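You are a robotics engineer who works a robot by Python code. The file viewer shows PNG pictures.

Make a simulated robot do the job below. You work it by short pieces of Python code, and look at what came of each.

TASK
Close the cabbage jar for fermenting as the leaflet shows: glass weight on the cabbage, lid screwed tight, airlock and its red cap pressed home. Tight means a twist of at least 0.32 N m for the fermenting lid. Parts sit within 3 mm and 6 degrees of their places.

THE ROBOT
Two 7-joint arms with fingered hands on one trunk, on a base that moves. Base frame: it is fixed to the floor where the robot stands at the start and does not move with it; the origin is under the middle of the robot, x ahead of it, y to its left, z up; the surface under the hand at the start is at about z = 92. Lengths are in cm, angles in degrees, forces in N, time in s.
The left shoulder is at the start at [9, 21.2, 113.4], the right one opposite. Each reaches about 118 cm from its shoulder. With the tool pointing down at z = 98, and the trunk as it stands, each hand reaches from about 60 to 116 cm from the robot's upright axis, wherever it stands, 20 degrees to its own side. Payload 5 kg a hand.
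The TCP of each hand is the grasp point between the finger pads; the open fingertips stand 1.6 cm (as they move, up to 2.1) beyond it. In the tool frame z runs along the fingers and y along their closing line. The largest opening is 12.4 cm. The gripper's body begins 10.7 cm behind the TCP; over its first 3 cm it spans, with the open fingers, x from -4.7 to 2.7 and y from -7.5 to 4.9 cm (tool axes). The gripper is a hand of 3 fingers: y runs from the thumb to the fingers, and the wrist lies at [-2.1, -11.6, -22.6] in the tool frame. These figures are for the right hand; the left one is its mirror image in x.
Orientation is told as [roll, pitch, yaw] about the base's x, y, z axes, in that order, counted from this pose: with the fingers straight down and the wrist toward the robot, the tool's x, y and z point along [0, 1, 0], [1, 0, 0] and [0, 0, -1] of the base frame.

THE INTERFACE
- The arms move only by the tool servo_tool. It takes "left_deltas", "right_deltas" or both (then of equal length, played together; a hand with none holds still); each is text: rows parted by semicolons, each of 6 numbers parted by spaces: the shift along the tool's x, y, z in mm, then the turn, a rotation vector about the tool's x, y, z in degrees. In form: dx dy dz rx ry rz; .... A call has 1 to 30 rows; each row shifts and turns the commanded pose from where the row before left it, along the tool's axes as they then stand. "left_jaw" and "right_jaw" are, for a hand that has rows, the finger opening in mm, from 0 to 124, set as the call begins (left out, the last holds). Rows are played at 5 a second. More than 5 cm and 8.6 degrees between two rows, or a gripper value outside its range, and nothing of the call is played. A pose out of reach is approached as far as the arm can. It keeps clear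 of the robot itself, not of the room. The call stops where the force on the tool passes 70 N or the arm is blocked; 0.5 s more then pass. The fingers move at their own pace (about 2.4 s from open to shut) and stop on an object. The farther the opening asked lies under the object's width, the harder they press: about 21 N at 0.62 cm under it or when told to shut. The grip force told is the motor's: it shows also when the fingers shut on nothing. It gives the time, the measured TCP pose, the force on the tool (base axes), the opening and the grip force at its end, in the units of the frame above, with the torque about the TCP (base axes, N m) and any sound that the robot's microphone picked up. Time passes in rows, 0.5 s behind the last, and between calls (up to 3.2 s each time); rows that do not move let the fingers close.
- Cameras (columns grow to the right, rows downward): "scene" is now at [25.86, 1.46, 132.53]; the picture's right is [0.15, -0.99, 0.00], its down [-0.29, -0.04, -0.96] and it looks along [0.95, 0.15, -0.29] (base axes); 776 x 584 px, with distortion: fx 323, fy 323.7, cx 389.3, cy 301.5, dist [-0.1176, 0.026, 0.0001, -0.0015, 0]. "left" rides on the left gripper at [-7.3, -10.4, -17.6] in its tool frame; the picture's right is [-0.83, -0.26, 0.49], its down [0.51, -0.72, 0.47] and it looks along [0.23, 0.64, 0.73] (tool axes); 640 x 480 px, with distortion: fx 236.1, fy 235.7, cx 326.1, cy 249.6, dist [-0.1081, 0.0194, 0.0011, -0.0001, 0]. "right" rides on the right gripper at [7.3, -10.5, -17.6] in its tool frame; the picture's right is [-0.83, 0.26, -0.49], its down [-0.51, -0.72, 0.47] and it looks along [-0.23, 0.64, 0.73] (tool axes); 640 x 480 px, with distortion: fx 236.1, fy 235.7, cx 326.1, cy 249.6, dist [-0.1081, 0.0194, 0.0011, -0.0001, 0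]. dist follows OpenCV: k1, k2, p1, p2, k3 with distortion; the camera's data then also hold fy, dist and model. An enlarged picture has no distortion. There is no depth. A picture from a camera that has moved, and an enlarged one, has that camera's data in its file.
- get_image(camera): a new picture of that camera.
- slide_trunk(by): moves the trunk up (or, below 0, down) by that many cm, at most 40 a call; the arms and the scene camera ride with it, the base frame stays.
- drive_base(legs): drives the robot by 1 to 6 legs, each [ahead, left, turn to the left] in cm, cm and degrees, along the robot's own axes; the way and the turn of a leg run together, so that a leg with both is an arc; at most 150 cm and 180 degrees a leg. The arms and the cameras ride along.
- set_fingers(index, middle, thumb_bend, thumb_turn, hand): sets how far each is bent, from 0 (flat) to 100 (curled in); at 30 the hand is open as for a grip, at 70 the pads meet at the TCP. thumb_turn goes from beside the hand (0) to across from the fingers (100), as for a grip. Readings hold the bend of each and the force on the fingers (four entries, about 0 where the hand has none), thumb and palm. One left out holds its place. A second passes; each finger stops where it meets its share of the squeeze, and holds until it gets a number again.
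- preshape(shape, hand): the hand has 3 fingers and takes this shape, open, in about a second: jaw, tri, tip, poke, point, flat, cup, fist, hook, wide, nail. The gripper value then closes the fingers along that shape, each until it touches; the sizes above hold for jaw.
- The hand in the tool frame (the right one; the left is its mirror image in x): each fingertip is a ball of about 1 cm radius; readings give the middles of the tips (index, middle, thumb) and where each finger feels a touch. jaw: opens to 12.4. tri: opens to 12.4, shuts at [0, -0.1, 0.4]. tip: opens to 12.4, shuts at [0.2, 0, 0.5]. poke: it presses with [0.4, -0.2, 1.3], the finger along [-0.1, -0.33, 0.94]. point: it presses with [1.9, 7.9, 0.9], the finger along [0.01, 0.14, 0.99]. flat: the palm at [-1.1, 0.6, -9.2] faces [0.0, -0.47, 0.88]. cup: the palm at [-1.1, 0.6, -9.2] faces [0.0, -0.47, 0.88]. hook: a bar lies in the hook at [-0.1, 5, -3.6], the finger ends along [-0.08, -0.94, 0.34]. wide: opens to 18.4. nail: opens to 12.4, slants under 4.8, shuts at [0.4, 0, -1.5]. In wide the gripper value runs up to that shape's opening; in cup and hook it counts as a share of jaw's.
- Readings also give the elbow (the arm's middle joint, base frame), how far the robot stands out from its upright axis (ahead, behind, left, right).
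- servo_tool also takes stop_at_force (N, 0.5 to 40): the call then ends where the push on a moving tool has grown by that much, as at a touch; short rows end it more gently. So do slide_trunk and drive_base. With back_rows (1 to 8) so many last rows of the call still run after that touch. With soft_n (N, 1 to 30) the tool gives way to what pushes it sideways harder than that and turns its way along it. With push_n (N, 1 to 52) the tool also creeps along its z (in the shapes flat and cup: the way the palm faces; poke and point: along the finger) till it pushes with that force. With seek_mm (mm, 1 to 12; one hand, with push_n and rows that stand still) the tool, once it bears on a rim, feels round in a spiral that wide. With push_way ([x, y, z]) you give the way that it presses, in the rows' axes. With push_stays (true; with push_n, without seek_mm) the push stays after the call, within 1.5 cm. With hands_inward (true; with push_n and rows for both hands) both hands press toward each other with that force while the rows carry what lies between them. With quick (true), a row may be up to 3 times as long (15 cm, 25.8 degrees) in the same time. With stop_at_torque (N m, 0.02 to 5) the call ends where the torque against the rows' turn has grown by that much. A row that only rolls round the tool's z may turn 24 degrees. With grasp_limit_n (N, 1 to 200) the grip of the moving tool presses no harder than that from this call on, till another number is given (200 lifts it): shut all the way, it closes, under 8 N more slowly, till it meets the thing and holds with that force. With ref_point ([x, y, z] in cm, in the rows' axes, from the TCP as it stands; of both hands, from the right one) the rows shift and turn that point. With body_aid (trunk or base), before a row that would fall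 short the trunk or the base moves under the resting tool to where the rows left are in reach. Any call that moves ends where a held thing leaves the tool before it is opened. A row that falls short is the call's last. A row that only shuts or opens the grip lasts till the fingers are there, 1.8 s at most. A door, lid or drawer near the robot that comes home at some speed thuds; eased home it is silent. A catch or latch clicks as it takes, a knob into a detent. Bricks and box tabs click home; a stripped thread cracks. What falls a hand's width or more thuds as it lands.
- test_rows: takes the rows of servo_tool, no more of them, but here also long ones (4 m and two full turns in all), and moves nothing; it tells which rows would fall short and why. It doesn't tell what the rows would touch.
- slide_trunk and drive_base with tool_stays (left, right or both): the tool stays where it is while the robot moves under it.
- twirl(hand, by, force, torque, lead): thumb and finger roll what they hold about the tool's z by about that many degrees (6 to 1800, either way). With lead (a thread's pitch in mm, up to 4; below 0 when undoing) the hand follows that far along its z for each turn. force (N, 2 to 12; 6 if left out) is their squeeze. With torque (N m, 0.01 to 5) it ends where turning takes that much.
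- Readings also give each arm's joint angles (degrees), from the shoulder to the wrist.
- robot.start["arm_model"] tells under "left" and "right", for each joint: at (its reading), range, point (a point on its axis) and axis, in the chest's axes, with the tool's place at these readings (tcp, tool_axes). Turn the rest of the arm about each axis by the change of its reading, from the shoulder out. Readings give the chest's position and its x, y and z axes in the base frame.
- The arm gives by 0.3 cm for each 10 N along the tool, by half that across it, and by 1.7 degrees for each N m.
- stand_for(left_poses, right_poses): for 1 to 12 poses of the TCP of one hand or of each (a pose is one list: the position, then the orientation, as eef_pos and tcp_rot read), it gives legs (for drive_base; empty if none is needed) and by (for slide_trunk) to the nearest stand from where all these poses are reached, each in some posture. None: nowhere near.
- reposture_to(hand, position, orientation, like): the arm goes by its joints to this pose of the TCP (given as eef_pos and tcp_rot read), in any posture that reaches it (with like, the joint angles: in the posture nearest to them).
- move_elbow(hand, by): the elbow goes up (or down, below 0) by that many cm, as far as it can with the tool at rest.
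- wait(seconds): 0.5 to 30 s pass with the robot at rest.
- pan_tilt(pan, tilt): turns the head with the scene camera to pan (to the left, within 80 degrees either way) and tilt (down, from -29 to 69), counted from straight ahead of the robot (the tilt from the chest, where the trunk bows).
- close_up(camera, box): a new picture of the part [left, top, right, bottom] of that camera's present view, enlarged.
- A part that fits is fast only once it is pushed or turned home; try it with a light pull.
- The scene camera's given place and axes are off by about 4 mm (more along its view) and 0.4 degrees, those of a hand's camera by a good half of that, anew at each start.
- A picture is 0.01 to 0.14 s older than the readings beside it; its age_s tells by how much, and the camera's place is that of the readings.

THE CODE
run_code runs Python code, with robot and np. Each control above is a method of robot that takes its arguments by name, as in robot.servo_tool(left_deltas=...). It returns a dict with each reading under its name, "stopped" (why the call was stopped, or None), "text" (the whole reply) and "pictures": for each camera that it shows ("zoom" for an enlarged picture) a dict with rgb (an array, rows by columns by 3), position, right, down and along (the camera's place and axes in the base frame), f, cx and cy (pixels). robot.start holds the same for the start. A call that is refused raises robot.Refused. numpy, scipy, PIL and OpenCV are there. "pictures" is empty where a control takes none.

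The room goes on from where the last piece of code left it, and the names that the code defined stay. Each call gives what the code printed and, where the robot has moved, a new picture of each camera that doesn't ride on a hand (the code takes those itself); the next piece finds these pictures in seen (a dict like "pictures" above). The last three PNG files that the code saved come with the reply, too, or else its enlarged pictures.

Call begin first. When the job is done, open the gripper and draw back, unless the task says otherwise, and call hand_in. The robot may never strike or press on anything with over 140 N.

Request:
begin()

```text
The code runs in /workdir/runs/start0.
time: 0.0
left_eef_pos: [68.95, 37.3, 127.64]
left_tcp_rot: [0.0, 0.0, 0.0]
left_wrist_force: [0.0, 0.0, -0.1]
left_ft_torque: [0.03, 0.01, 0.0]
left_gripper_width: 12.38
left_grip_force: 0.1
left_shape: jaw
left_bend: [30.0, 30.0, 30.0, 97.0]
left_finger forces: [0.0, 0.0, 0.0, 0.0, 0.1, 0.0]
left_fingertips: [[-0.95, 7.12, 0.35], [1.59, 7.12, 0.45], [-0.05, -7.24, 0.23]]
left_joint angles: [120.1, 53.3, -33.0, 102.1, 70.1, -115.2, 32.6]
left_elbow: [39.42, 58.02, 114.55]
right_eef_pos: [64.2, -26.06, 121.5]
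right_tcp_rot: [0.0, -0.1, 0.1]
right_wrist_force: [0.0, -0.9, -0.2]
right_ft_torque: [-0.02, 0.01, 0.03]
right_gripper_width: 12.36
right_grip_force: 0.1
right_shape: jaw
right_bend: [30.0, 30.0, 30.0, 97.0]
right_finger forces: [0.0, 0.0, 0.1, 0.1, 0.0, 0.0]
right_fingertips: [[0.86, 7.05, 0.4], [-1.6, 7.17, 0.54], [0.0, -7.22, 0.24]]
right_joint angles: [120.1, 53.3, -41.1, 117.7, -105.0, 112.5, -128.7]
right_elbow: [39.51, -57.87, 114.04]
trunk travel left (down, up): [-32.5, 23.8]
robot x, y, heading: [-0.08, -0.02, 0.0]
stands out: [78.6, 28.9, 67.9, 67.7]
chest position: [7.31, 0.04, 114.35]
chest axes: [[0.8311, 0.0, -0.5561], [0.0, 1.0, 0.0], [0.5561, 0.0, 0.8311]]
head pan, tilt: [8.9, 16.9]
at 0 s; pictures: scene
```

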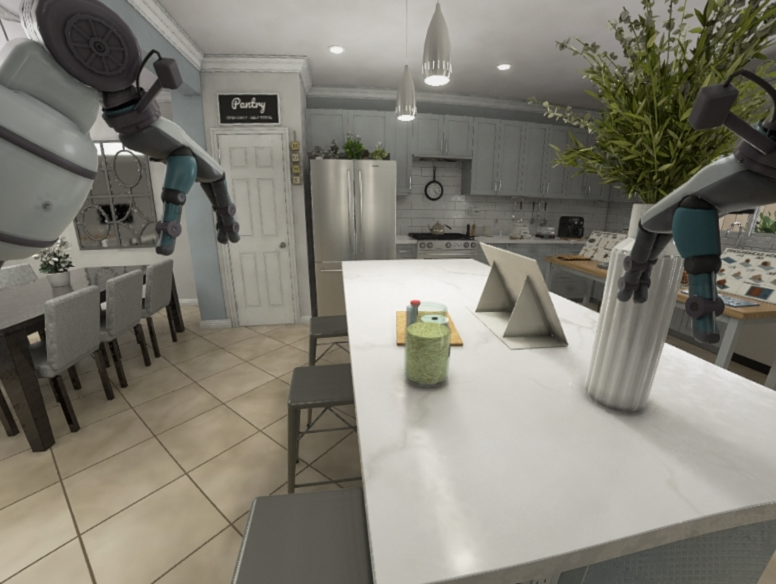

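```python
print(robot.start.keys())
print(robot.start['arm_model'])
r=robot.close_up(camera='scene', box=[370,270,500,400])
r=robot.close_up(camera='scene', box=[440,220,600,370])
print({k:(v if k!='rgb' else v.shape) for k,v in r['pictures']['zoom'].items()})
print(r['text'])
```

```text
dict_keys(['stopped', 'text', 'time', 'left_eef_pos', 'left_tcp_rot', 'left_wrist_force', 'left_ft_torque', 'left_gripper_width', 'left_grip_force', 'left_shape', 'left_bend', 'left_finger forces', 'left_fingertips', 'left_joint angles', 'left_elbow', 'right_eef_pos', 'right_tcp_rot', 'right_wrist_force', 'right_ft_torque', 'right_gripper_width', 'right_grip_force', 'right_shape', 'right_bend', 'right_finger forces', 'right_fingertips', 'right_joint angles', 'right_elbow', 'trunk travel left (down, up)', 'robot x, y, heading', 'stands out', 'chest position', 'chest axes', 'head pan, tilt', 'pictures', 'arm_model'])
{'left': {'at': [120.1, 53.25, -33.01, 102.08, 70.14, -115.17, 32.57], 'range': [[-66.0, 170.0], [-23.0, 147.0], [-147.0, 147.0], [2.0, 144.0], [-164.0, 164.0], [-115.0, 115.0], [-172.0, 172.0]], 'point': [[2.0, 12.79, 0.0], [2.0, 21.17, 0.0], [9.43, 32.67, 4.31], [26.61, 58.33, 17.74], [26.27, 54.03, 31.67], [21.76, 39.42, 57.51], [26.95, 39.42, 55.7]], 'axis': [[0.0, -1.0, 0.0], [-0.5014, 0.0, 0.8652], [-0.5176, -0.8013, -0.3], [0.8545, -0.5017, -0.1344], [0.1502, 0.4865, -0.8607], [-0.1773, -0.8432, -0.5075], [-0.9442, 0.0002, 0.3294]], 'slides': [False, False, False, False, False, False, False], 'tcp': [43.92, 37.28, 45.21], 'tool_axes': [[-0.0001, 1.0, -0.0009], [0.8313, 0.0006, 0.5558], [0.5558, -0.0007, -0.8313]]}, 'right': {'at': [120.1, 53.26, -41.11, 117.7, -105.04, 112.5, -128.74], 'range': [[-66.0, 170.0], [-23.0, 147.0], [-147.0, 147.0], [2.0, 144.0], [-164.0, 164.0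], [-115.0, 115.0], [-172.0, 172.0]], 'point': [[2.0, -12.8, 0.0], [2.0, -21.17, 0.0], [9.43, -32.68, 4.3], [27.03, -58.1, 17.64], [26.39, -49.81, 29.61], [21.24, -28.17, 49.79], [26.43, -28.17, 47.98]], 'axis': [[0.0, -1.0, 0.0], [0.5015, 0.0, -0.8651], [0.5175, -0.8014, 0.3], [-0.8521, -0.4506, 0.266], [-0.1714, 0.7207, 0.6717], [-0.2564, 0.6257, -0.7367], [0.9444, 0.0, -0.3287]], 'slides': [False, False, False, False, False, False, False], 'tcp': [43.41, -26.03, 37.49], 'tool_axes': [[-0.0001, 1.0, -0.0001], [0.8309, 0.0001, 0.5564], [0.5564, -0.0001, -0.8309]]}}
{'position': array([ 25.86,   1.46, 132.53]), 'right': array([ 0.1539, -0.9881,  0.    ]), 'down': array([-0.2877, -0.0448, -0.9567]), 'along': array([ 0.9453,  0.1472, -0.2912]), 'f': 1185.9, 'cx': -117.2, 'cy': 317.3, 'age_s': 0.041, 'rgb': (584, 776, 3)}
3.67 times; it has an f, cx and cy of its own
at 0 s; pictures: 002_zoom.png, 003_zoom.png
```

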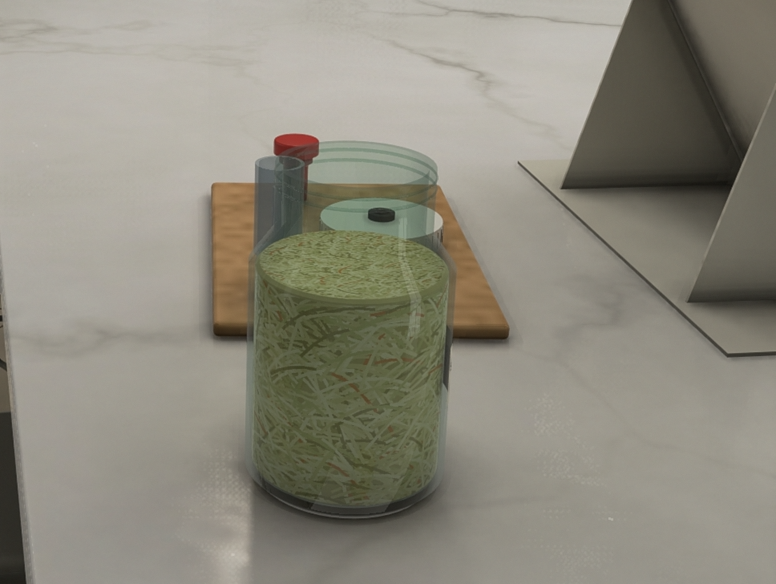

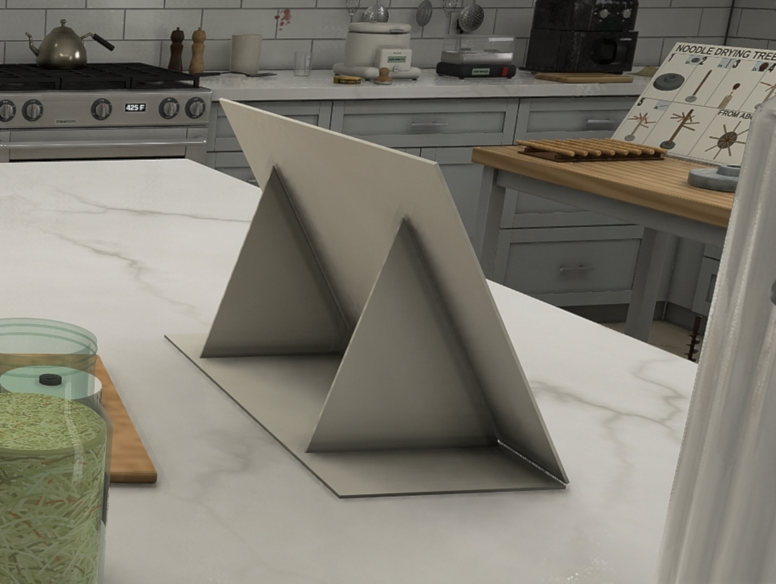

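```python
import cv2, numpy as np
from PIL import Image
from scipy.spatial.transform import Rotation as Rot
np.set_printoptions(precision=2, suppress=True, linewidth=160)
def ray(p,u,v):
    fx=p.get('fx',p.get('f')); fy=p.get('fy',fx)
    if 'dist' in p and p['dist'] is not None:
        K=np.array([[fx,0,p['cx']],[0,fy,p['cy']],[0,0,1.]])
        x,y=cv2.undistortPointsIter(np.array([[[u,v]]],float),K,np.array(p['dist'],float),None,None,(3,100,1e-9))[0,0]
    else:
        x=(u-p['cx'])/fx; y=(v-p['cy'])/fy
    d=x*np.array(p['right'])+y*np.array(p['down'])+np.array(p['along'])
    return np.array(p['position'],float), d/np.linalg.norm(d)
def atz(p,u,v,z):
    o,d=ray(p,u,v); return o+d*(z-o[2])/d[2]
def proj(p,X):
    X=np.atleast_2d(np.array(X,float))-np.array(p['position'])
    c=np.stack([X@np.array(p['right']),X@np.array(p['down']),X@np.array(p['along'])],1)
    fx=p.get('fx',p.get('f')); fy=p.get('fy',fx)
    K=np.array([[fx,0,p['cx']],[0,fy,p['cy']],[0,0,1.]])
    d=np.array(p['dist'],float) if p.get('dist') is not None else np.zeros(5)
    return cv2.projectPoints(c,np.zeros(3),np.zeros(3),K,d)[0][:,0,:]
def tri(obs):
    A=np.zeros((3,3));b=np.zeros(3)
    for p,u,v in obs:
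        o,d=ray(p,u,v);M=np.eye(3)-np.outer(d,d);A+=M;b+=M@o
    X=np.linalg.solve(A,b)
    res=[np.linalg.norm(np.cross(X-ray(p,u,v)[0],ray(p,u,v)[1])) for p,u,v in obs]
    return X,np.array(res)
def save(p,name):
    Image.fromarray(p['rgb'] if isinstance(p,dict) else p).save(name)
s0=robot.start['pictures']['scene']
print({k:v for k,v in s0.items() if k!='rgb'})
for n,uv in dict(jarbase=(427,386),boardNL=(396,344),boardNR=(463,345),boardFL=(396,312),leafNL=(512,349),leafNR=(567,346),vase=(618,408),islandFL=(342,261),islandFR=(473,259),islandL=(370,550),islandN=(776,500),islandN2=(500,562),islandR=(776,393)).items():
    print(n,atz(s0,*uv,92))
L=robot.get_image(camera='left')['pictures']['left']; Rr=robot.get_image(camera='right')['pictures']['right']
save(L,'l.png');save(Rr,'r.png')
```

```text
{'position': array([ 25.86,   1.46, 132.53]), 'right': array([ 0.15, -0.99,  0.  ]), 'down': array([-0.29, -0.04, -0.96]), 'along': array([ 0.95,  0.15, -0.29]), 'f': 323.0, 'cx': 389.3, 'cy': 301.5, 'fy': 323.7, 'dist': array([-0.12,  0.03,  0.  , -0.  ,  0.  ]), 'model': 'radial', 'age_s': 0.041}
jarbase [92.06  2.86 92.  ]
boardNL [114.35  13.19  92.  ]
boardNR [116.54  -6.87  92.  ]
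boardFL [143.98  17.21  92.  ]
leafNL [115.58 -21.21  92.  ]
leafNR [119.81 -38.85  92.  ]
vase [ 87.63 -38.67  92.  ]
islandFL [253.09  72.09  92.  ]
islandFR [278.55 -24.66  92.  ]
islandL [52.11  7.94 92.  ]
islandN [ 65.76 -51.11  92.  ]
islandN2 [52.65 -8.   92.  ]
islandR [ 97.34 -81.74  92.  ]
at 0 s; pictures: l.png, r.png
```

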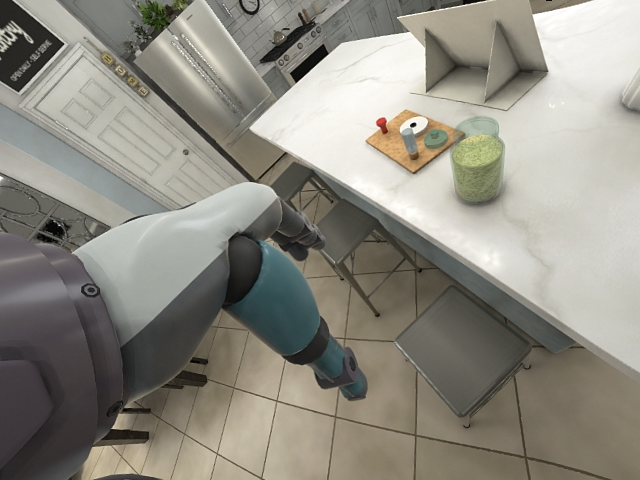

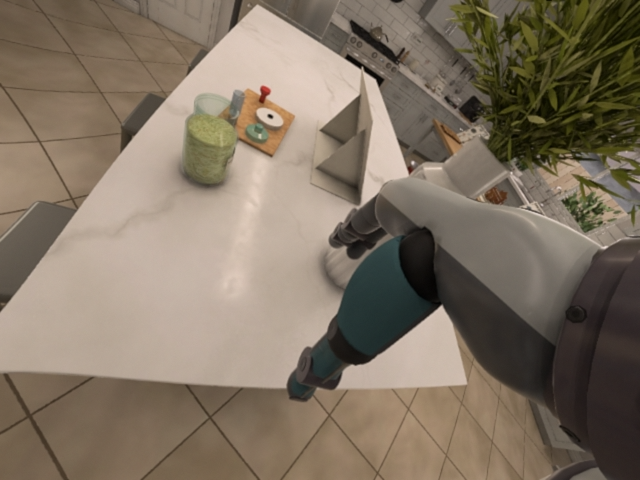

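```python
ims=[]
views={}
for pan,tilt in [(-70,35),(-25,45),(25,45),(70,35)]:
    r=robot.pan_tilt(pan=pan,tilt=tilt)
    p=r['pictures'].get('scene') or robot.get_image(camera='scene')['pictures']['scene']
    views[pan]=p
    ims.append(p['rgb'])
save(np.vstack([np.hstack([ims[1],ims[0]]),np.hstack([ims[3],ims[2]])]),'pan.png')
```

```text
at 7 s; pictures: scene, pan.png
```

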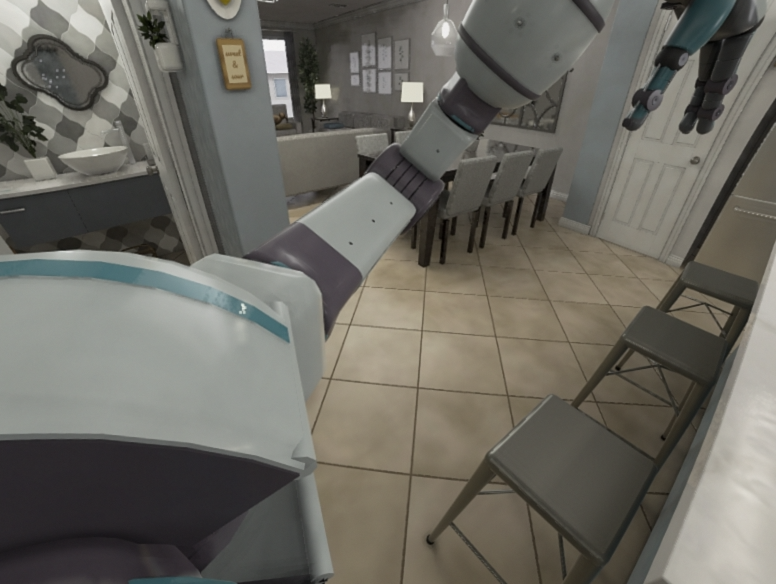

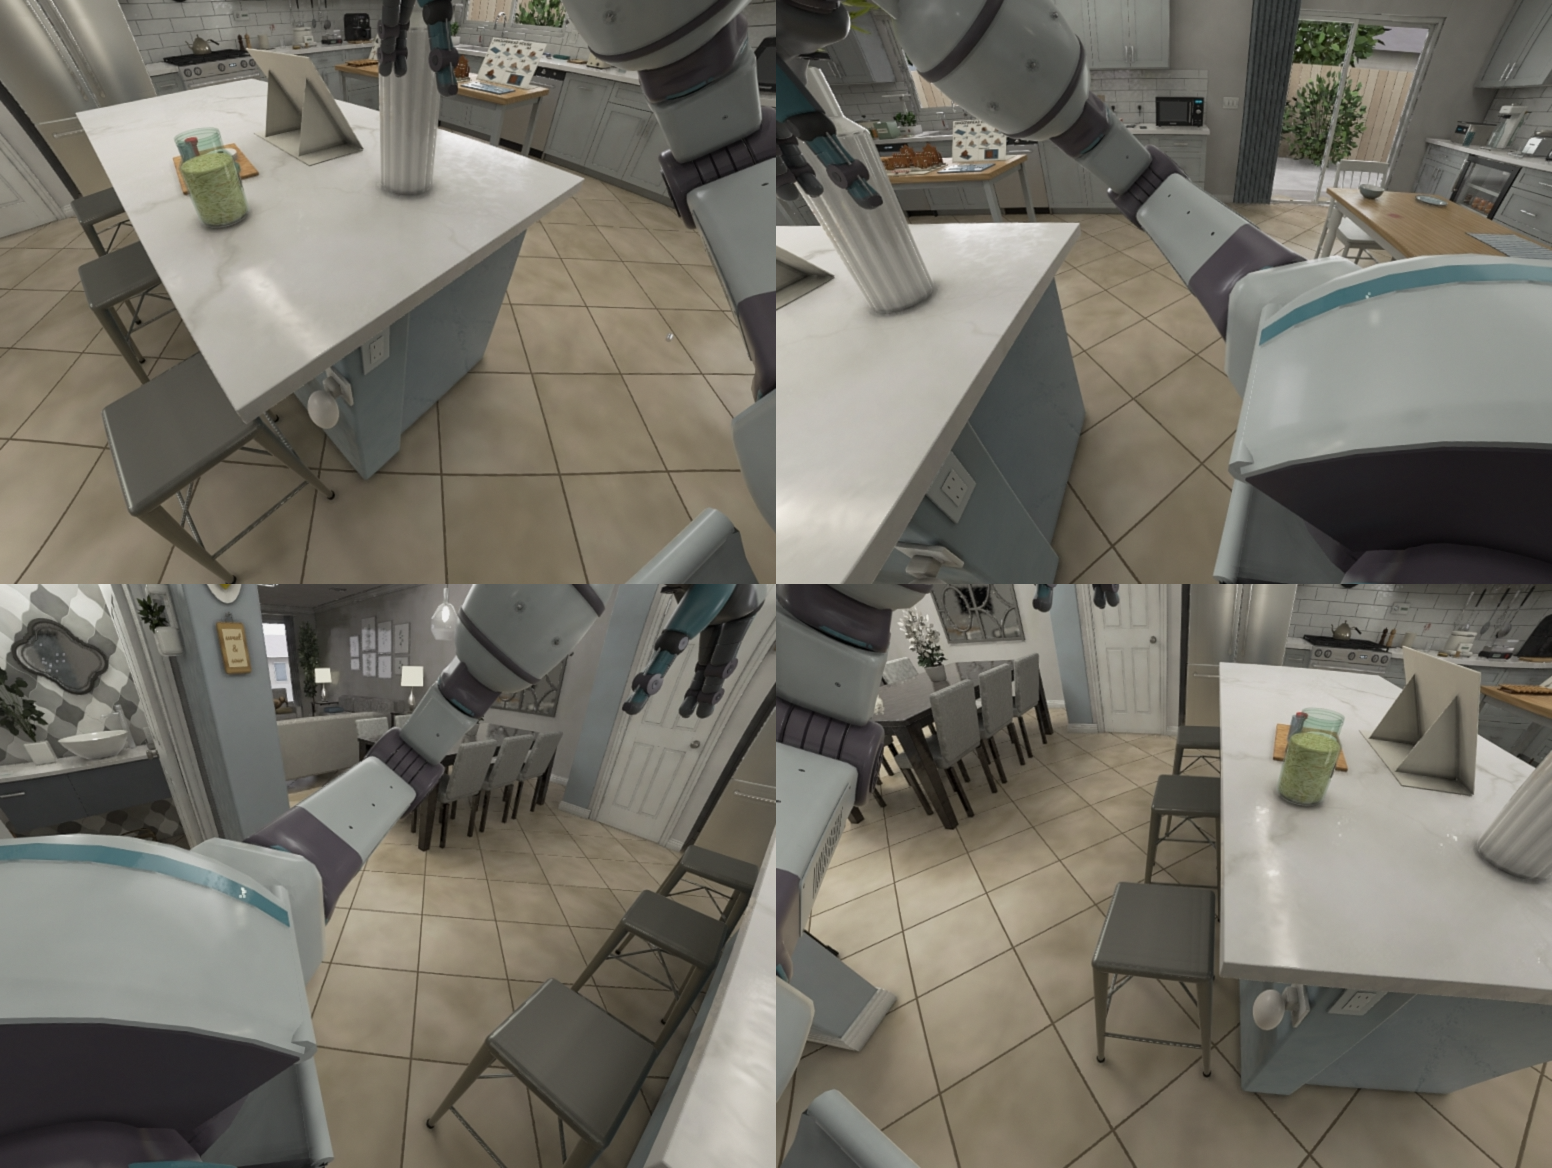

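```python
p=views[-25]
for n,uv,z in [('isl NL',(240,411),92),('isl NR',(584,179),92),('isl FL',(77,113),92),('isl FR',(265,78),92),('base NL',(366,478),0),('base NR',(485,360),0),('stool leg',(330,496),0),('stool leg2',(232,582),0),('stool2 leg',(143,381),0),('vase',(407,186),92),('cab r',(660,208),0),('cab r2',(560,170),0)]:
    print(n,atz(p,*uv,z))
p=views[-70]
for n,uv,z in [('isl NR',(1080-776,224),92),('table1 leg',(1035-776,221),0),('table1 legb',(1003-776,224),0),('table2 corner',(1327-776,187),76),('table2 corner92',(1327-776,187),92),('table2 near',(1395-776,255),76),('cab',(1100-776,213),0),('curtain',(1255-776,203),0)]:
    print(n,atz(p,*uv,z))
p=views[25]
for n,uv,z in [('stool leg',(1101-776,1060-584),0),('stool leg2',(1207-776,1075-584),0),('stool2 leg',(1149-776,880-584),0),('wall corner',(895-776,995-584),0),('wall corner2',(860-776,1050-584),0),('dining leg',(953-776,827-584),0),('chair',(1050-776,742-584),0),('isl NL',(1222-776,963-584),92)]:
    print(n,atz(p,*uv,z))
p=views[70]
for n,uv,z in [('stool leg',(430,1125-584),0),('dining leg',(426,850-584),0),('stool2 leg',(620,953-584),0),('stool2 legb',(664,1020-584),0)]:
    print(n,atz(p,*uv,z))
print(views[70]['position'],views[-70]['position'])
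```

```text
isl NL [47.3   5.62 92.  ]
isl NR [ 77.45 -89.02  92.  ]
isl FL [253.61  71.03  92.  ]
isl FR [278.68 -32.53  92.  ]
base NL [ 59.75 -10.7    0.  ]
base NR [ 84.42 -82.52   0.  ]
stool leg [59.28  3.55  0.  ]
stool leg2 [46.95 40.81  0.  ]
stool2 leg [141.05  71.34   0.  ]
vase [ 91.82 -40.08  92.  ]
cab r [ 144.14 -330.03    0.  ]
cab r2 [ 239.04 -299.46    0.  ]
isl NR [ 77.61 -89.41  92.  ]
table1 leg [ 274.61 -280.05    0.  ]
table1 legb [ 305.12 -261.74    0.  ]
table2 corner [  -8.32 -236.04   76.  ]
table2 corner92 [   0.   -168.08   92.  ]
table2 near [ -28.77 -141.32   76.  ]
cab [ 216.17 -325.14    0.  ]
curtain [  49.71 -427.74    0.  ]
stool leg [46.5  40.38  0.  ]
stool leg2 [58.32  2.66  0.  ]
stool2 leg [140.04  67.73   0.  ]
wall corner [ 26.21 137.9    0.  ]
wall corner2 [  3.79 129.12   0.  ]
dining leg [129.28 223.2    0.  ]
chair [285.26 261.8    0.  ]
isl NL [46.98  6.13 92.  ]
stool leg [46.39 39.96  0.  ]
dining leg [129.39 220.63   0.  ]
stool2 leg [183.58  74.89   0.  ]
stool2 legb [166.75  35.21   0.  ]
[ 19.56   8.38 129.62] [ 19.56  -8.36 129.6 ]
at 7 s; pictures: none, as the robot has not moved
```

```python
import time
R0=np.array([[0,1,0],[1,0,0],[0,0,-1.]]).T
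def rpy2R(rpy): return Rot.from_euler('xyz',rpy,degrees=True).as_matrix()@R0
def R2rpy(R): return Rot.from_matrix(R@R0.T).as_euler('xyz',degrees=True)
S=dict(robot.start)
def upd(r):
    global S
    for k,v in r.items():
        if k!='pictures': S[k]=v
    return r
def pose(h): return np.array(S[h+'_eef_pos'],float), rpy2R(S[h+'_tcp_rot'])
def st(*hs):
    print('t',S.get('time'),'stopped:',S.get('stopped'),'base',S['robot x, y, heading'],'out',S['stands out'],'trunk',S['trunk travel left (down, up)'])
    for h in hs:
        print(' ',h,'pos',S[h+'_eef_pos'],'rot',S[h+'_tcp_rot'],'F',S[h+'_wrist_force'],'T',S[h+'_ft_torque'],'w',S[h+'_gripper_width'],'g',S[h+'_grip_force'])
        print('    q',S[h+'_joint angles'],'elb',S[h+'_elbow'],'ff',S[h+'_finger forces'])
def img(c):
    return robot.get_image(camera=c)['pictures'][c]
def look(pan,tilt):
    r=upd(robot.pan_tilt(pan=pan,tilt=tilt))
    return r['pictures'].get('scene') or img('scene')
A=np.radians(17.6); U=np.array([np.cos(A),np.sin(A),0]); V=np.array([-np.sin(A),np.cos(A),0]); Z=np.array([0,0,1.])
def uv(X): X=np.array(X,float); return np.array([X[0]*U[0]+X[1]*U[1],X[0]*V[0]+X[1]*V[1]]+list(X[2:]))
def xy(u,v,z=0): return u*U+v*V+z*Z
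r=upd(robot.drive_base(legs=[[0,0,60]]))
print(r['text'][:300]); st('left','right')
pa=look(0,35); pb=look(50,25)
save(np.hstack([pb['rgb'],pa['rgb']]),'pan.png')
```

```text
time: 9.4
left_eef_pos: [3.69, 78.35, 127.65]
left_tcp_rot: [-0.2, -0.1, 58.8]
left_wrist_force: [0.0, 0.8, 0.1]
left_ft_torque: [0.01, -0.07, -0.01]
left_gripper_width: 12.38
left_grip_force: 0.0
left_shape: jaw
left_bend: [30.0, 30.0, 30.0, 97.0]
left_finger forces: [0.1, 0.0, 0.0, 0.0, 0.0, 0.1]

t 9.4 stopped: None base [-0.09, -0.14, 58.7] out [78.5, 29.0, 68.0, 67.6] trunk [-32.5, 23.8]
  left pos [3.69, 78.35, 127.65] rot [-0.2, -0.1, 58.8] F [0.0, 0.8, 0.1] T [0.01, -0.07, -0.01] w 12.38 g 0.0
    q [120.0, 53.3, -32.9, 102.1, 70.2, -115.1, 32.6] elb [-29.63, 63.54, 114.43] ff [0.1, 0.0, 0.0, 0.0, 0.0, 0.1]
  right pos [55.5, 41.57, 121.51] rot [-0.2, 0.0, 59.0] F [-0.1, 0.3, -0.2] T [-0.03, -0.03, 0.03] w 12.36 g 0.1
    q [120.2, 53.2, -41.2, 117.7, -105.1, 112.6, -128.8] elb [70.51, 4.08, 114.46] ff [0.1, 0.0, 0.0, 0.0, 0.0, 0.0]
at 13 s; pictures: scene, pan.png
```

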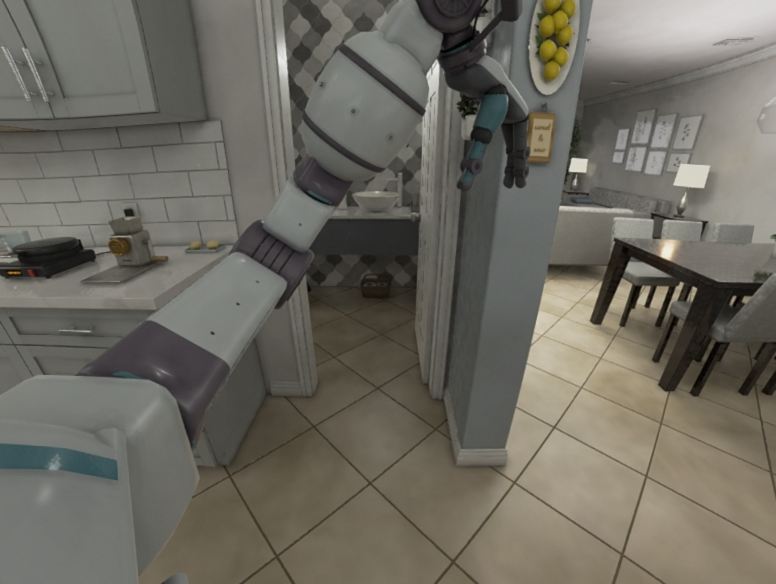

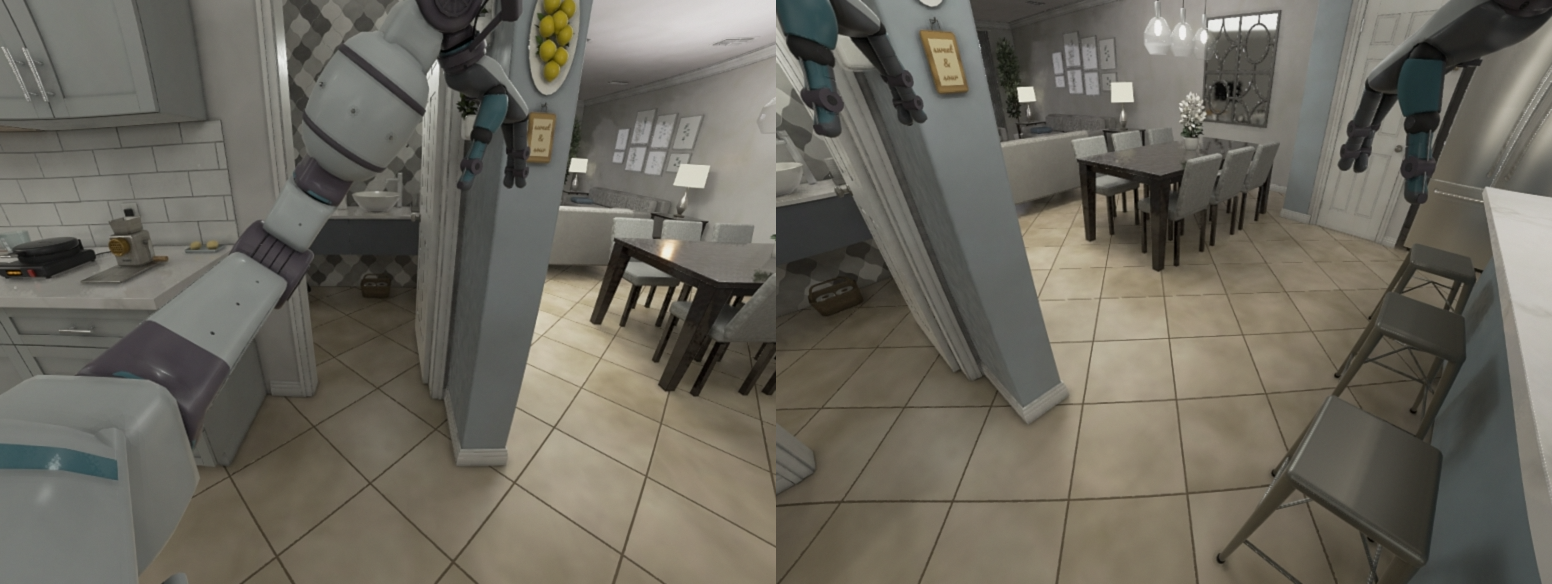

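```python
for n,uvp,z in [('wall L',(456,466),0),('wall R',(507,465),0),('counter base',(228,466),0),('counter top',(158,305),92)]:
    print(n,uv(atz(pb,*uvp,z)))
r=upd(robot.drive_base(legs=[[0,0,110]]))
st()
pa=look(-10,35); pb=look(55,25)
save(np.hstack([pb['rgb'],pa['rgb']]),'pan.png')
```

```text
wall L [ 41.33 120.38   0.  ]
wall R [ 65.69 120.49   0.  ]
counter base [-65.98 116.18   0.  ]
counter top [-58.12 100.23  92.  ]
t 17.8 stopped: None base [0.02, 0.29, 166.0] out [78.6, 28.9, 67.9, 67.7] trunk [-32.5, 23.8]
at 21 s; pictures: scene, pan.png
```

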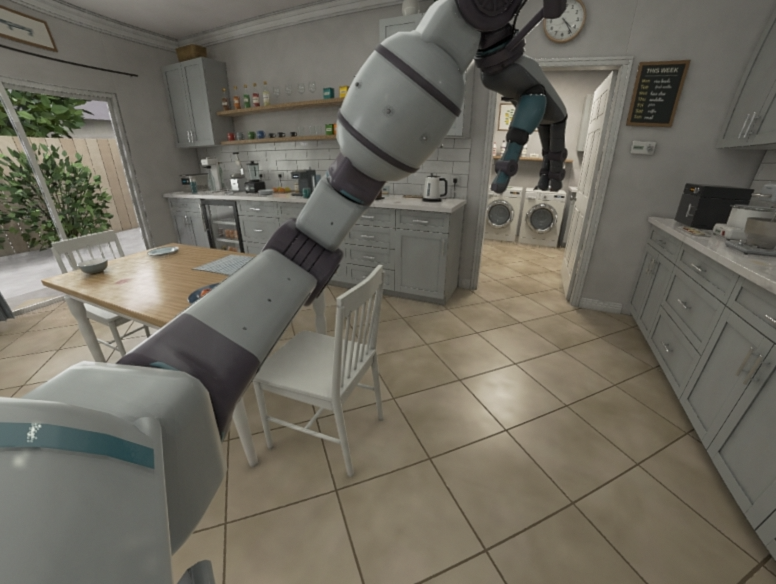

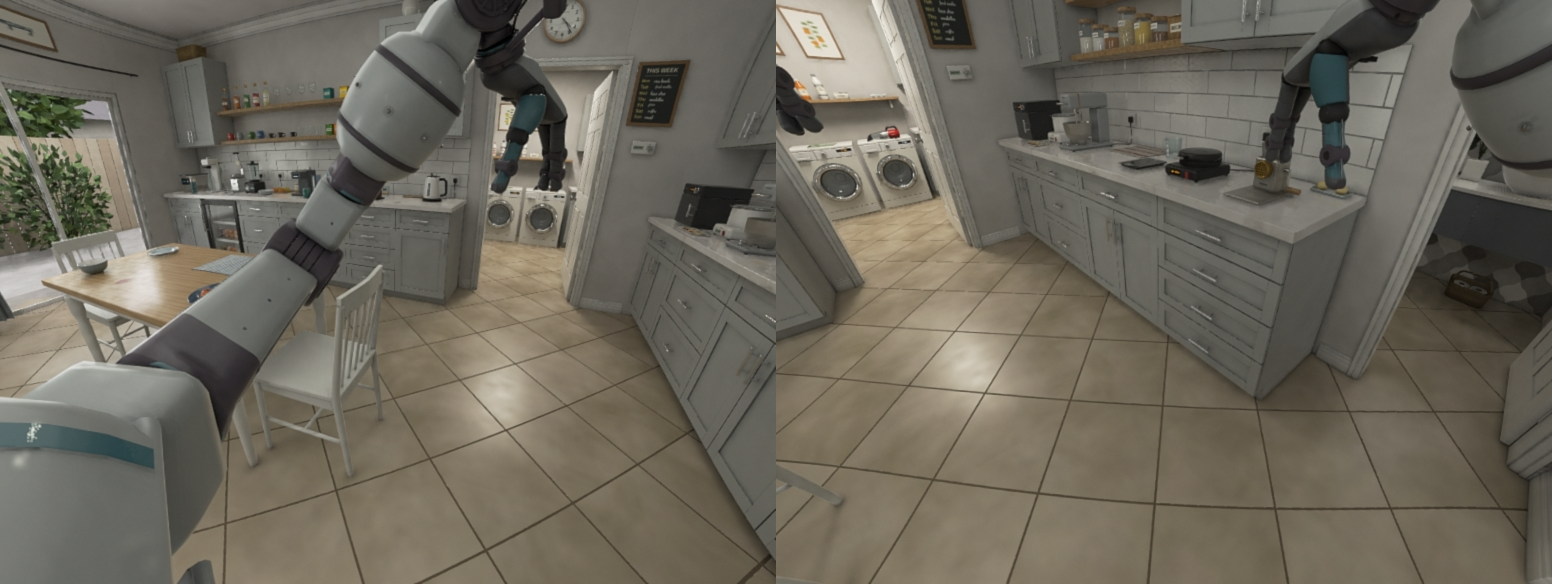

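```python
for n,uvp,z in [('chair leg',(349,476),0),('chair leg2',(381,419),0),('chair leg3',(270,448),0),('table leg',(252,465),0),('table corner',(42,282),76),('far',(180,243),76)]:
    print(n,uv(atz(pb,*uvp,z)))
for n,uvp,z in [('counter base',(1258-776,398),0),('counter top',(1293-776,236),92),('chair leg',(838-776,502),0)]:
    print(n,uv(atz(pa,*uvp,z)))
p=views[-70]
for n,uvp,z in [('table1 leg',(1035-776,221),0),('table1 legb',(1003-776,224),0),('table2 corner',(1327-776,187),76),('table2 near',(1395-776,255),76),('cab',(1100-776,213),0)]:
    print(n,uv(atz(p,*uvp,z)))
```

```text
chair leg [-102.11  -49.59    0.  ]
chair leg2 [-140.11  -51.21    0.  ]
chair leg3 [-99.13 -93.09   0.  ]
table leg [-87.46 -94.01   0.  ]
table corner [ -79.79 -221.85   76.  ]
far [-162.16 -220.03   76.  ]
counter base [-66.19 116.26   0.  ]
counter top [-61.2  100.59  92.  ]
chair leg [-141.41  -52.03    0.  ]
table1 leg [ 177.07 -349.97    0.  ]
table1 legb [ 211.7  -341.75    0.  ]
table2 corner [ -79.3  -222.47   76.  ]
table2 near [ -70.16 -126.     76.  ]
cab [ 107.73 -375.28    0.  ]
at 21 s; pictures: none, as the robot has not moved
```

```python
def base(): return np.array(S['robot x, y, heading'],float)
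def turn_to(hd,tol=1.0):
    for i in range(3):
        d=(hd-base()[2]+180)%360-180
        if abs(d)<tol: break
        r=upd(robot.drive_base(legs=[[0,0,float(d)]]))
        if r['stopped']: print('STOP',r['stopped']); return False
    return True
def drive_to(u,v,tol=1.5,**kw):
    for i in range(4):
        b=base(); d=xy(u,v)[:2]-b[:2]; n=np.linalg.norm(d)
        if n<tol: break
        if n>145: d*=145/n
        a=np.radians(b[2]); leg=[float(d[0]*np.cos(a)+d[1]*np.sin(a)),float(-d[0]*np.sin(a)+d[1]*np.cos(a)),0]
        r=upd(robot.drive_base(legs=[leg],**kw))
        if r['stopped']: print('STOP',r['stopped']); return False
    return True
ok=drive_to(-25,0) and turn_to(-72.4)
st(); print(uv(base()))
pa=look(0,35); pb=look(50,20)
save(np.hstack([pb['rgb'],pa['rgb']]),'pan.png')
```

```text
t 30.2 stopped: None base [-24.0, -7.5, -72.1] out [78.5, 29.0, 68.0, 67.6] trunk [-32.5, 23.8]
[-25.14   0.11 -72.1 ]
at 33 s; pictures: scene, pan.png
```

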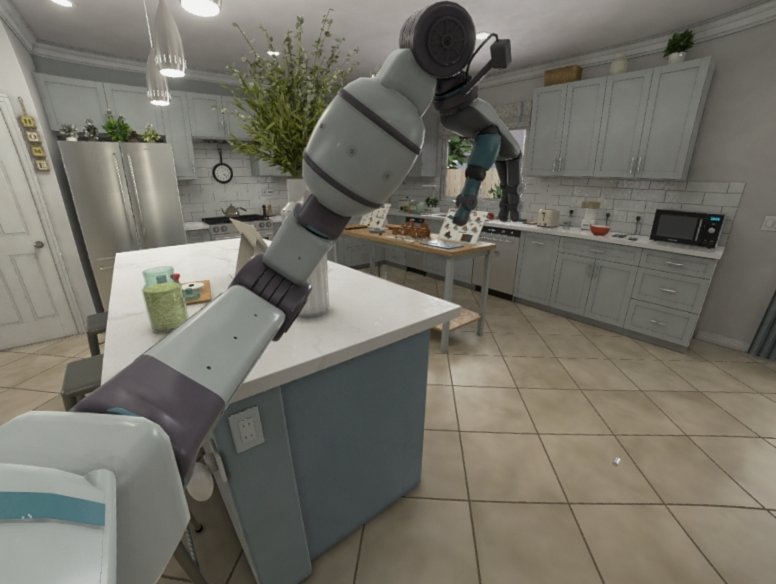

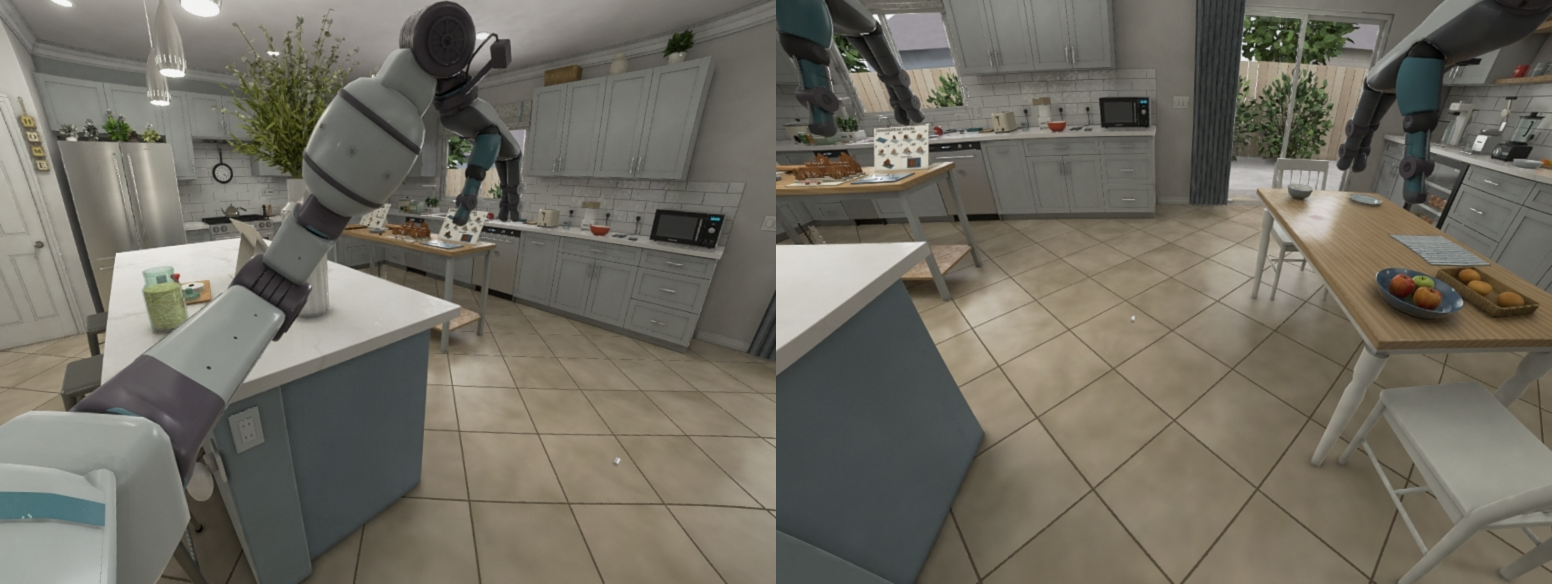

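```python
print(uv(atz(pb,616,461,0)),uv(atz(pa,1133-776,319,0)))
print('worktable',uv(atz(pa,945-776,299,0)),uv(atz(pa,979-776,266,0)),uv(atz(pb,445,352,0)))
print('table',uv(atz(pa,1375-776,342,76)),uv(atz(pa,1315-776,465,0)))
z=robot.close_up(camera='scene',box=[570,425,670,500])
```

```text
[  -3.7  -189.77    0.  ] [  -3.02 -190.75    0.  ]
worktable [ 140.26 -213.04    0.  ] [ 138.02 -263.42    0.  ] [ 135.96 -211.01    0.  ]
table [-78.52 -84.37  76.  ] [-87.52 -91.55   0.  ]
at 33 s; pictures: 035_zoom.png
```

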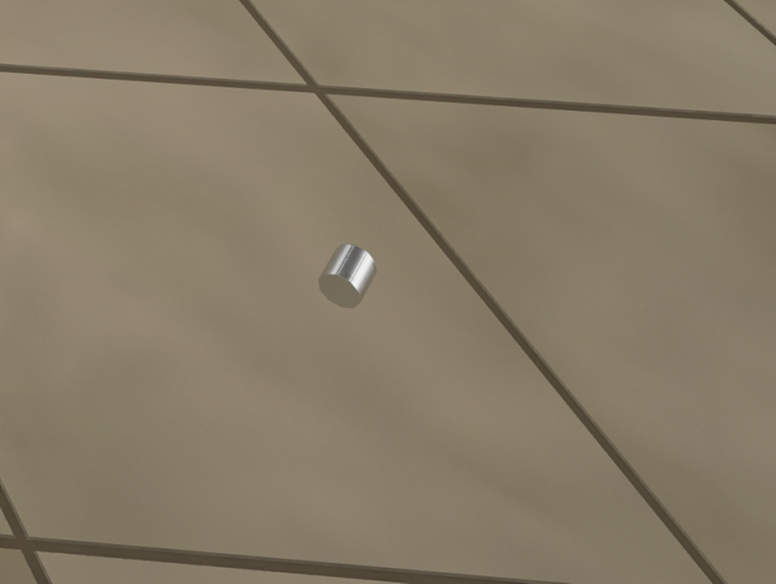

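```python
ok=drive_to(-16,-130) and drive_to(35,-155) and turn_to(-40)
st(); print(ok,uv(base()))
pa=look(80,15)
print(proj(pa,xy(125,-68,105)))
```

```text
t 47.9 stopped: None base [80.57, -137.63, -39.3] out [78.6, 28.9, 67.9, 67.8] trunk [-32.5, 23.8]
True [  35.18 -155.55  -39.3 ]
[[209.71 301.86]]
at 49 s; pictures: scene
```

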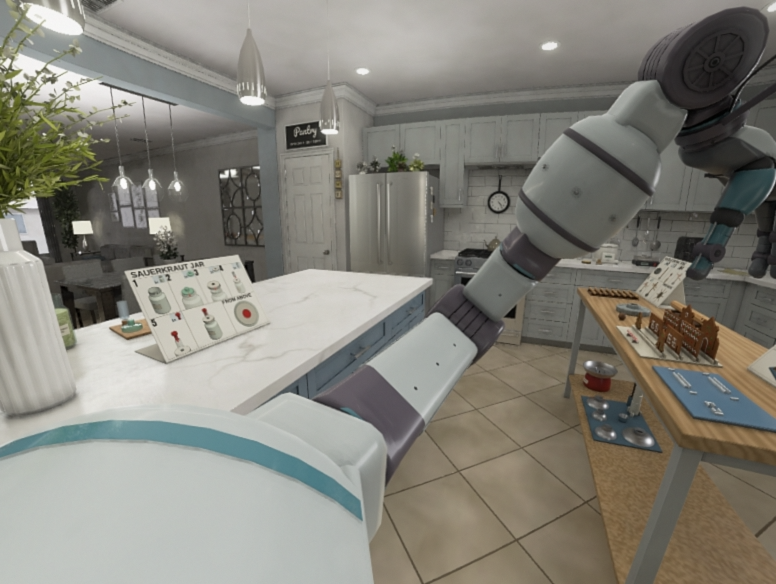

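```python
z=robot.close_up(camera='scene',box=[115,245,280,369])['pictures']['zoom']
save(z,'leaf0.png')
def conv(p,q,u,v):
    o,d=ray(p,u,v); return proj(q,o+100*d)[0]
src=np.float32([conv(pa,z,*c) for c in [(124,270),(238,254),(270,323),(166,363)]])
H=cv2.getPerspectiveTransform(src,np.float32([[30,30],[1370,30],[1370,830],[30,830]]))
save(cv2.warpPerspective(z['rgb'],H,(1400,860),flags=cv2.INTER_CUBIC),'leaf1.png')
```

```text
at 49 s; pictures: leaf0.png, leaf1.png
```

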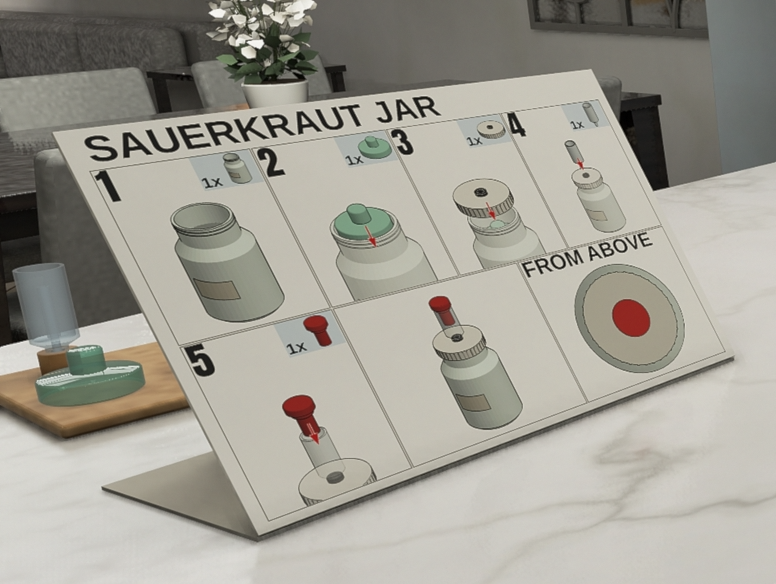

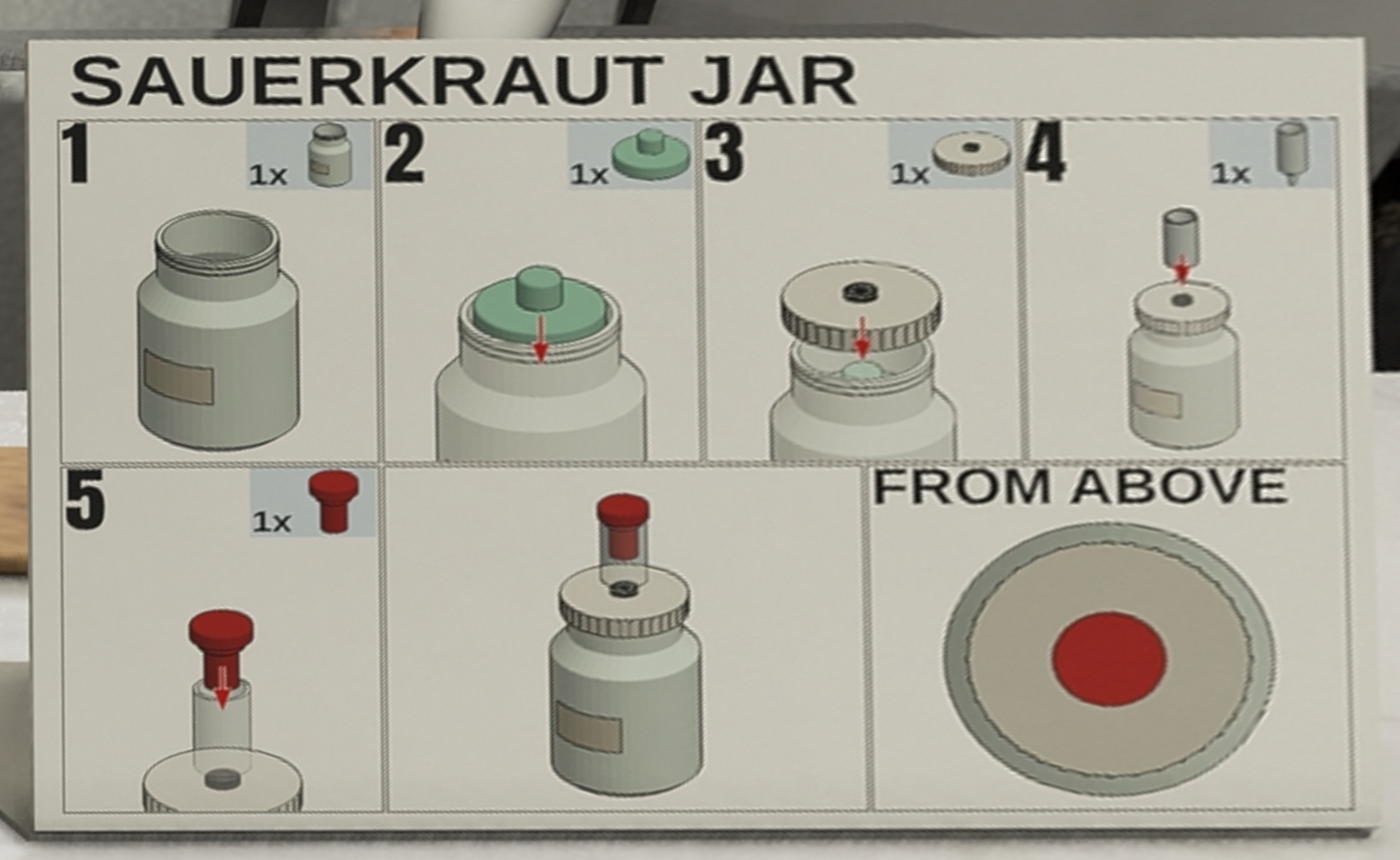

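```python
zA=robot.close_up(camera='scene',box=[85,275,185,350])['pictures']['zoom']
zB=robot.close_up(camera='scene',box=[175,245,275,320])['pictures']['zoom']
zC=robot.close_up(camera='scene',box=[150,290,250,365])['pictures']['zoom']
```

```text
at 49 s; pictures: 043_zoom.png, 044_zoom.png, 045_zoom.png
```

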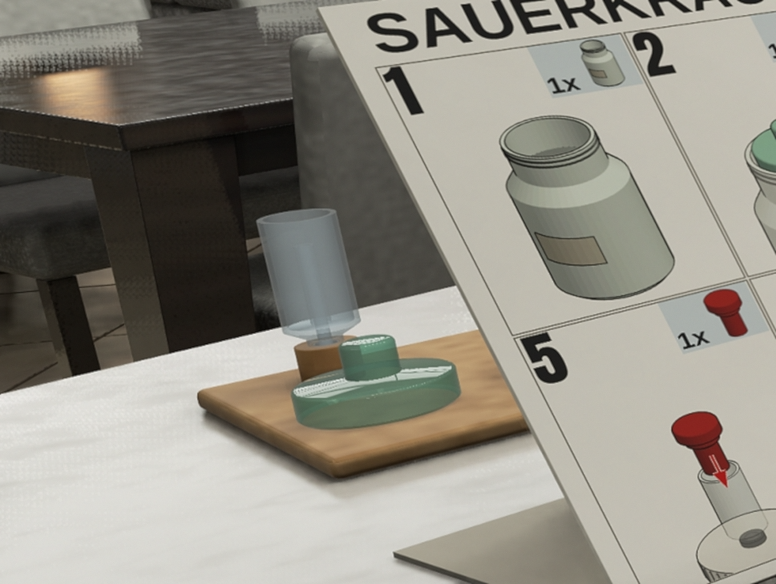

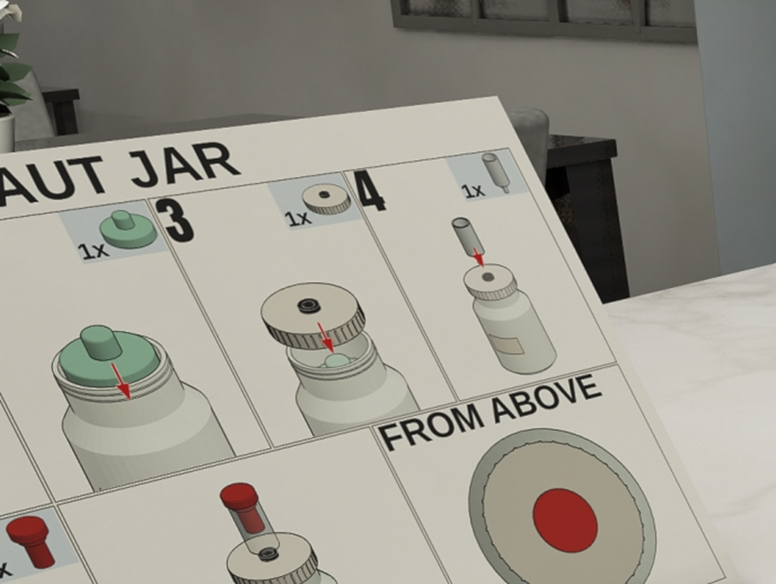

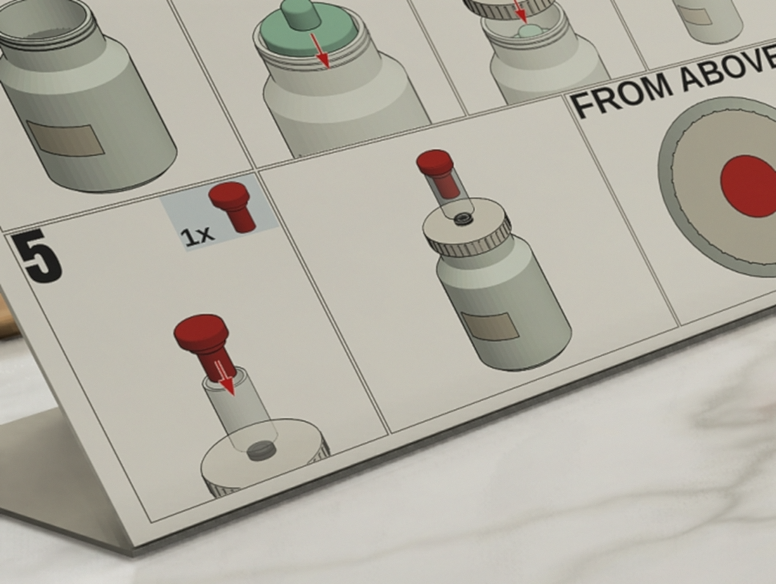

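```python
ok=turn_to(-72.4) and drive_to(-16,-130) and drive_to(-22,0) and drive_to(-5,70) and turn_to(-72.4)
st(); print(ok,uv(base()))
pa=look(15,50); pb=look(80,35)
save(np.hstack([pb['rgb'],pa['rgb']]),'pan.png')
```

```text
t 70.2 stopped: None base [-25.24, 66.06, -72.4] out [78.6, 28.9, 68.0, 67.6] trunk [-32.5, 23.8]
True [ -4.08  70.6  -72.4 ]
at 74 s; pictures: scene, pan.png
```

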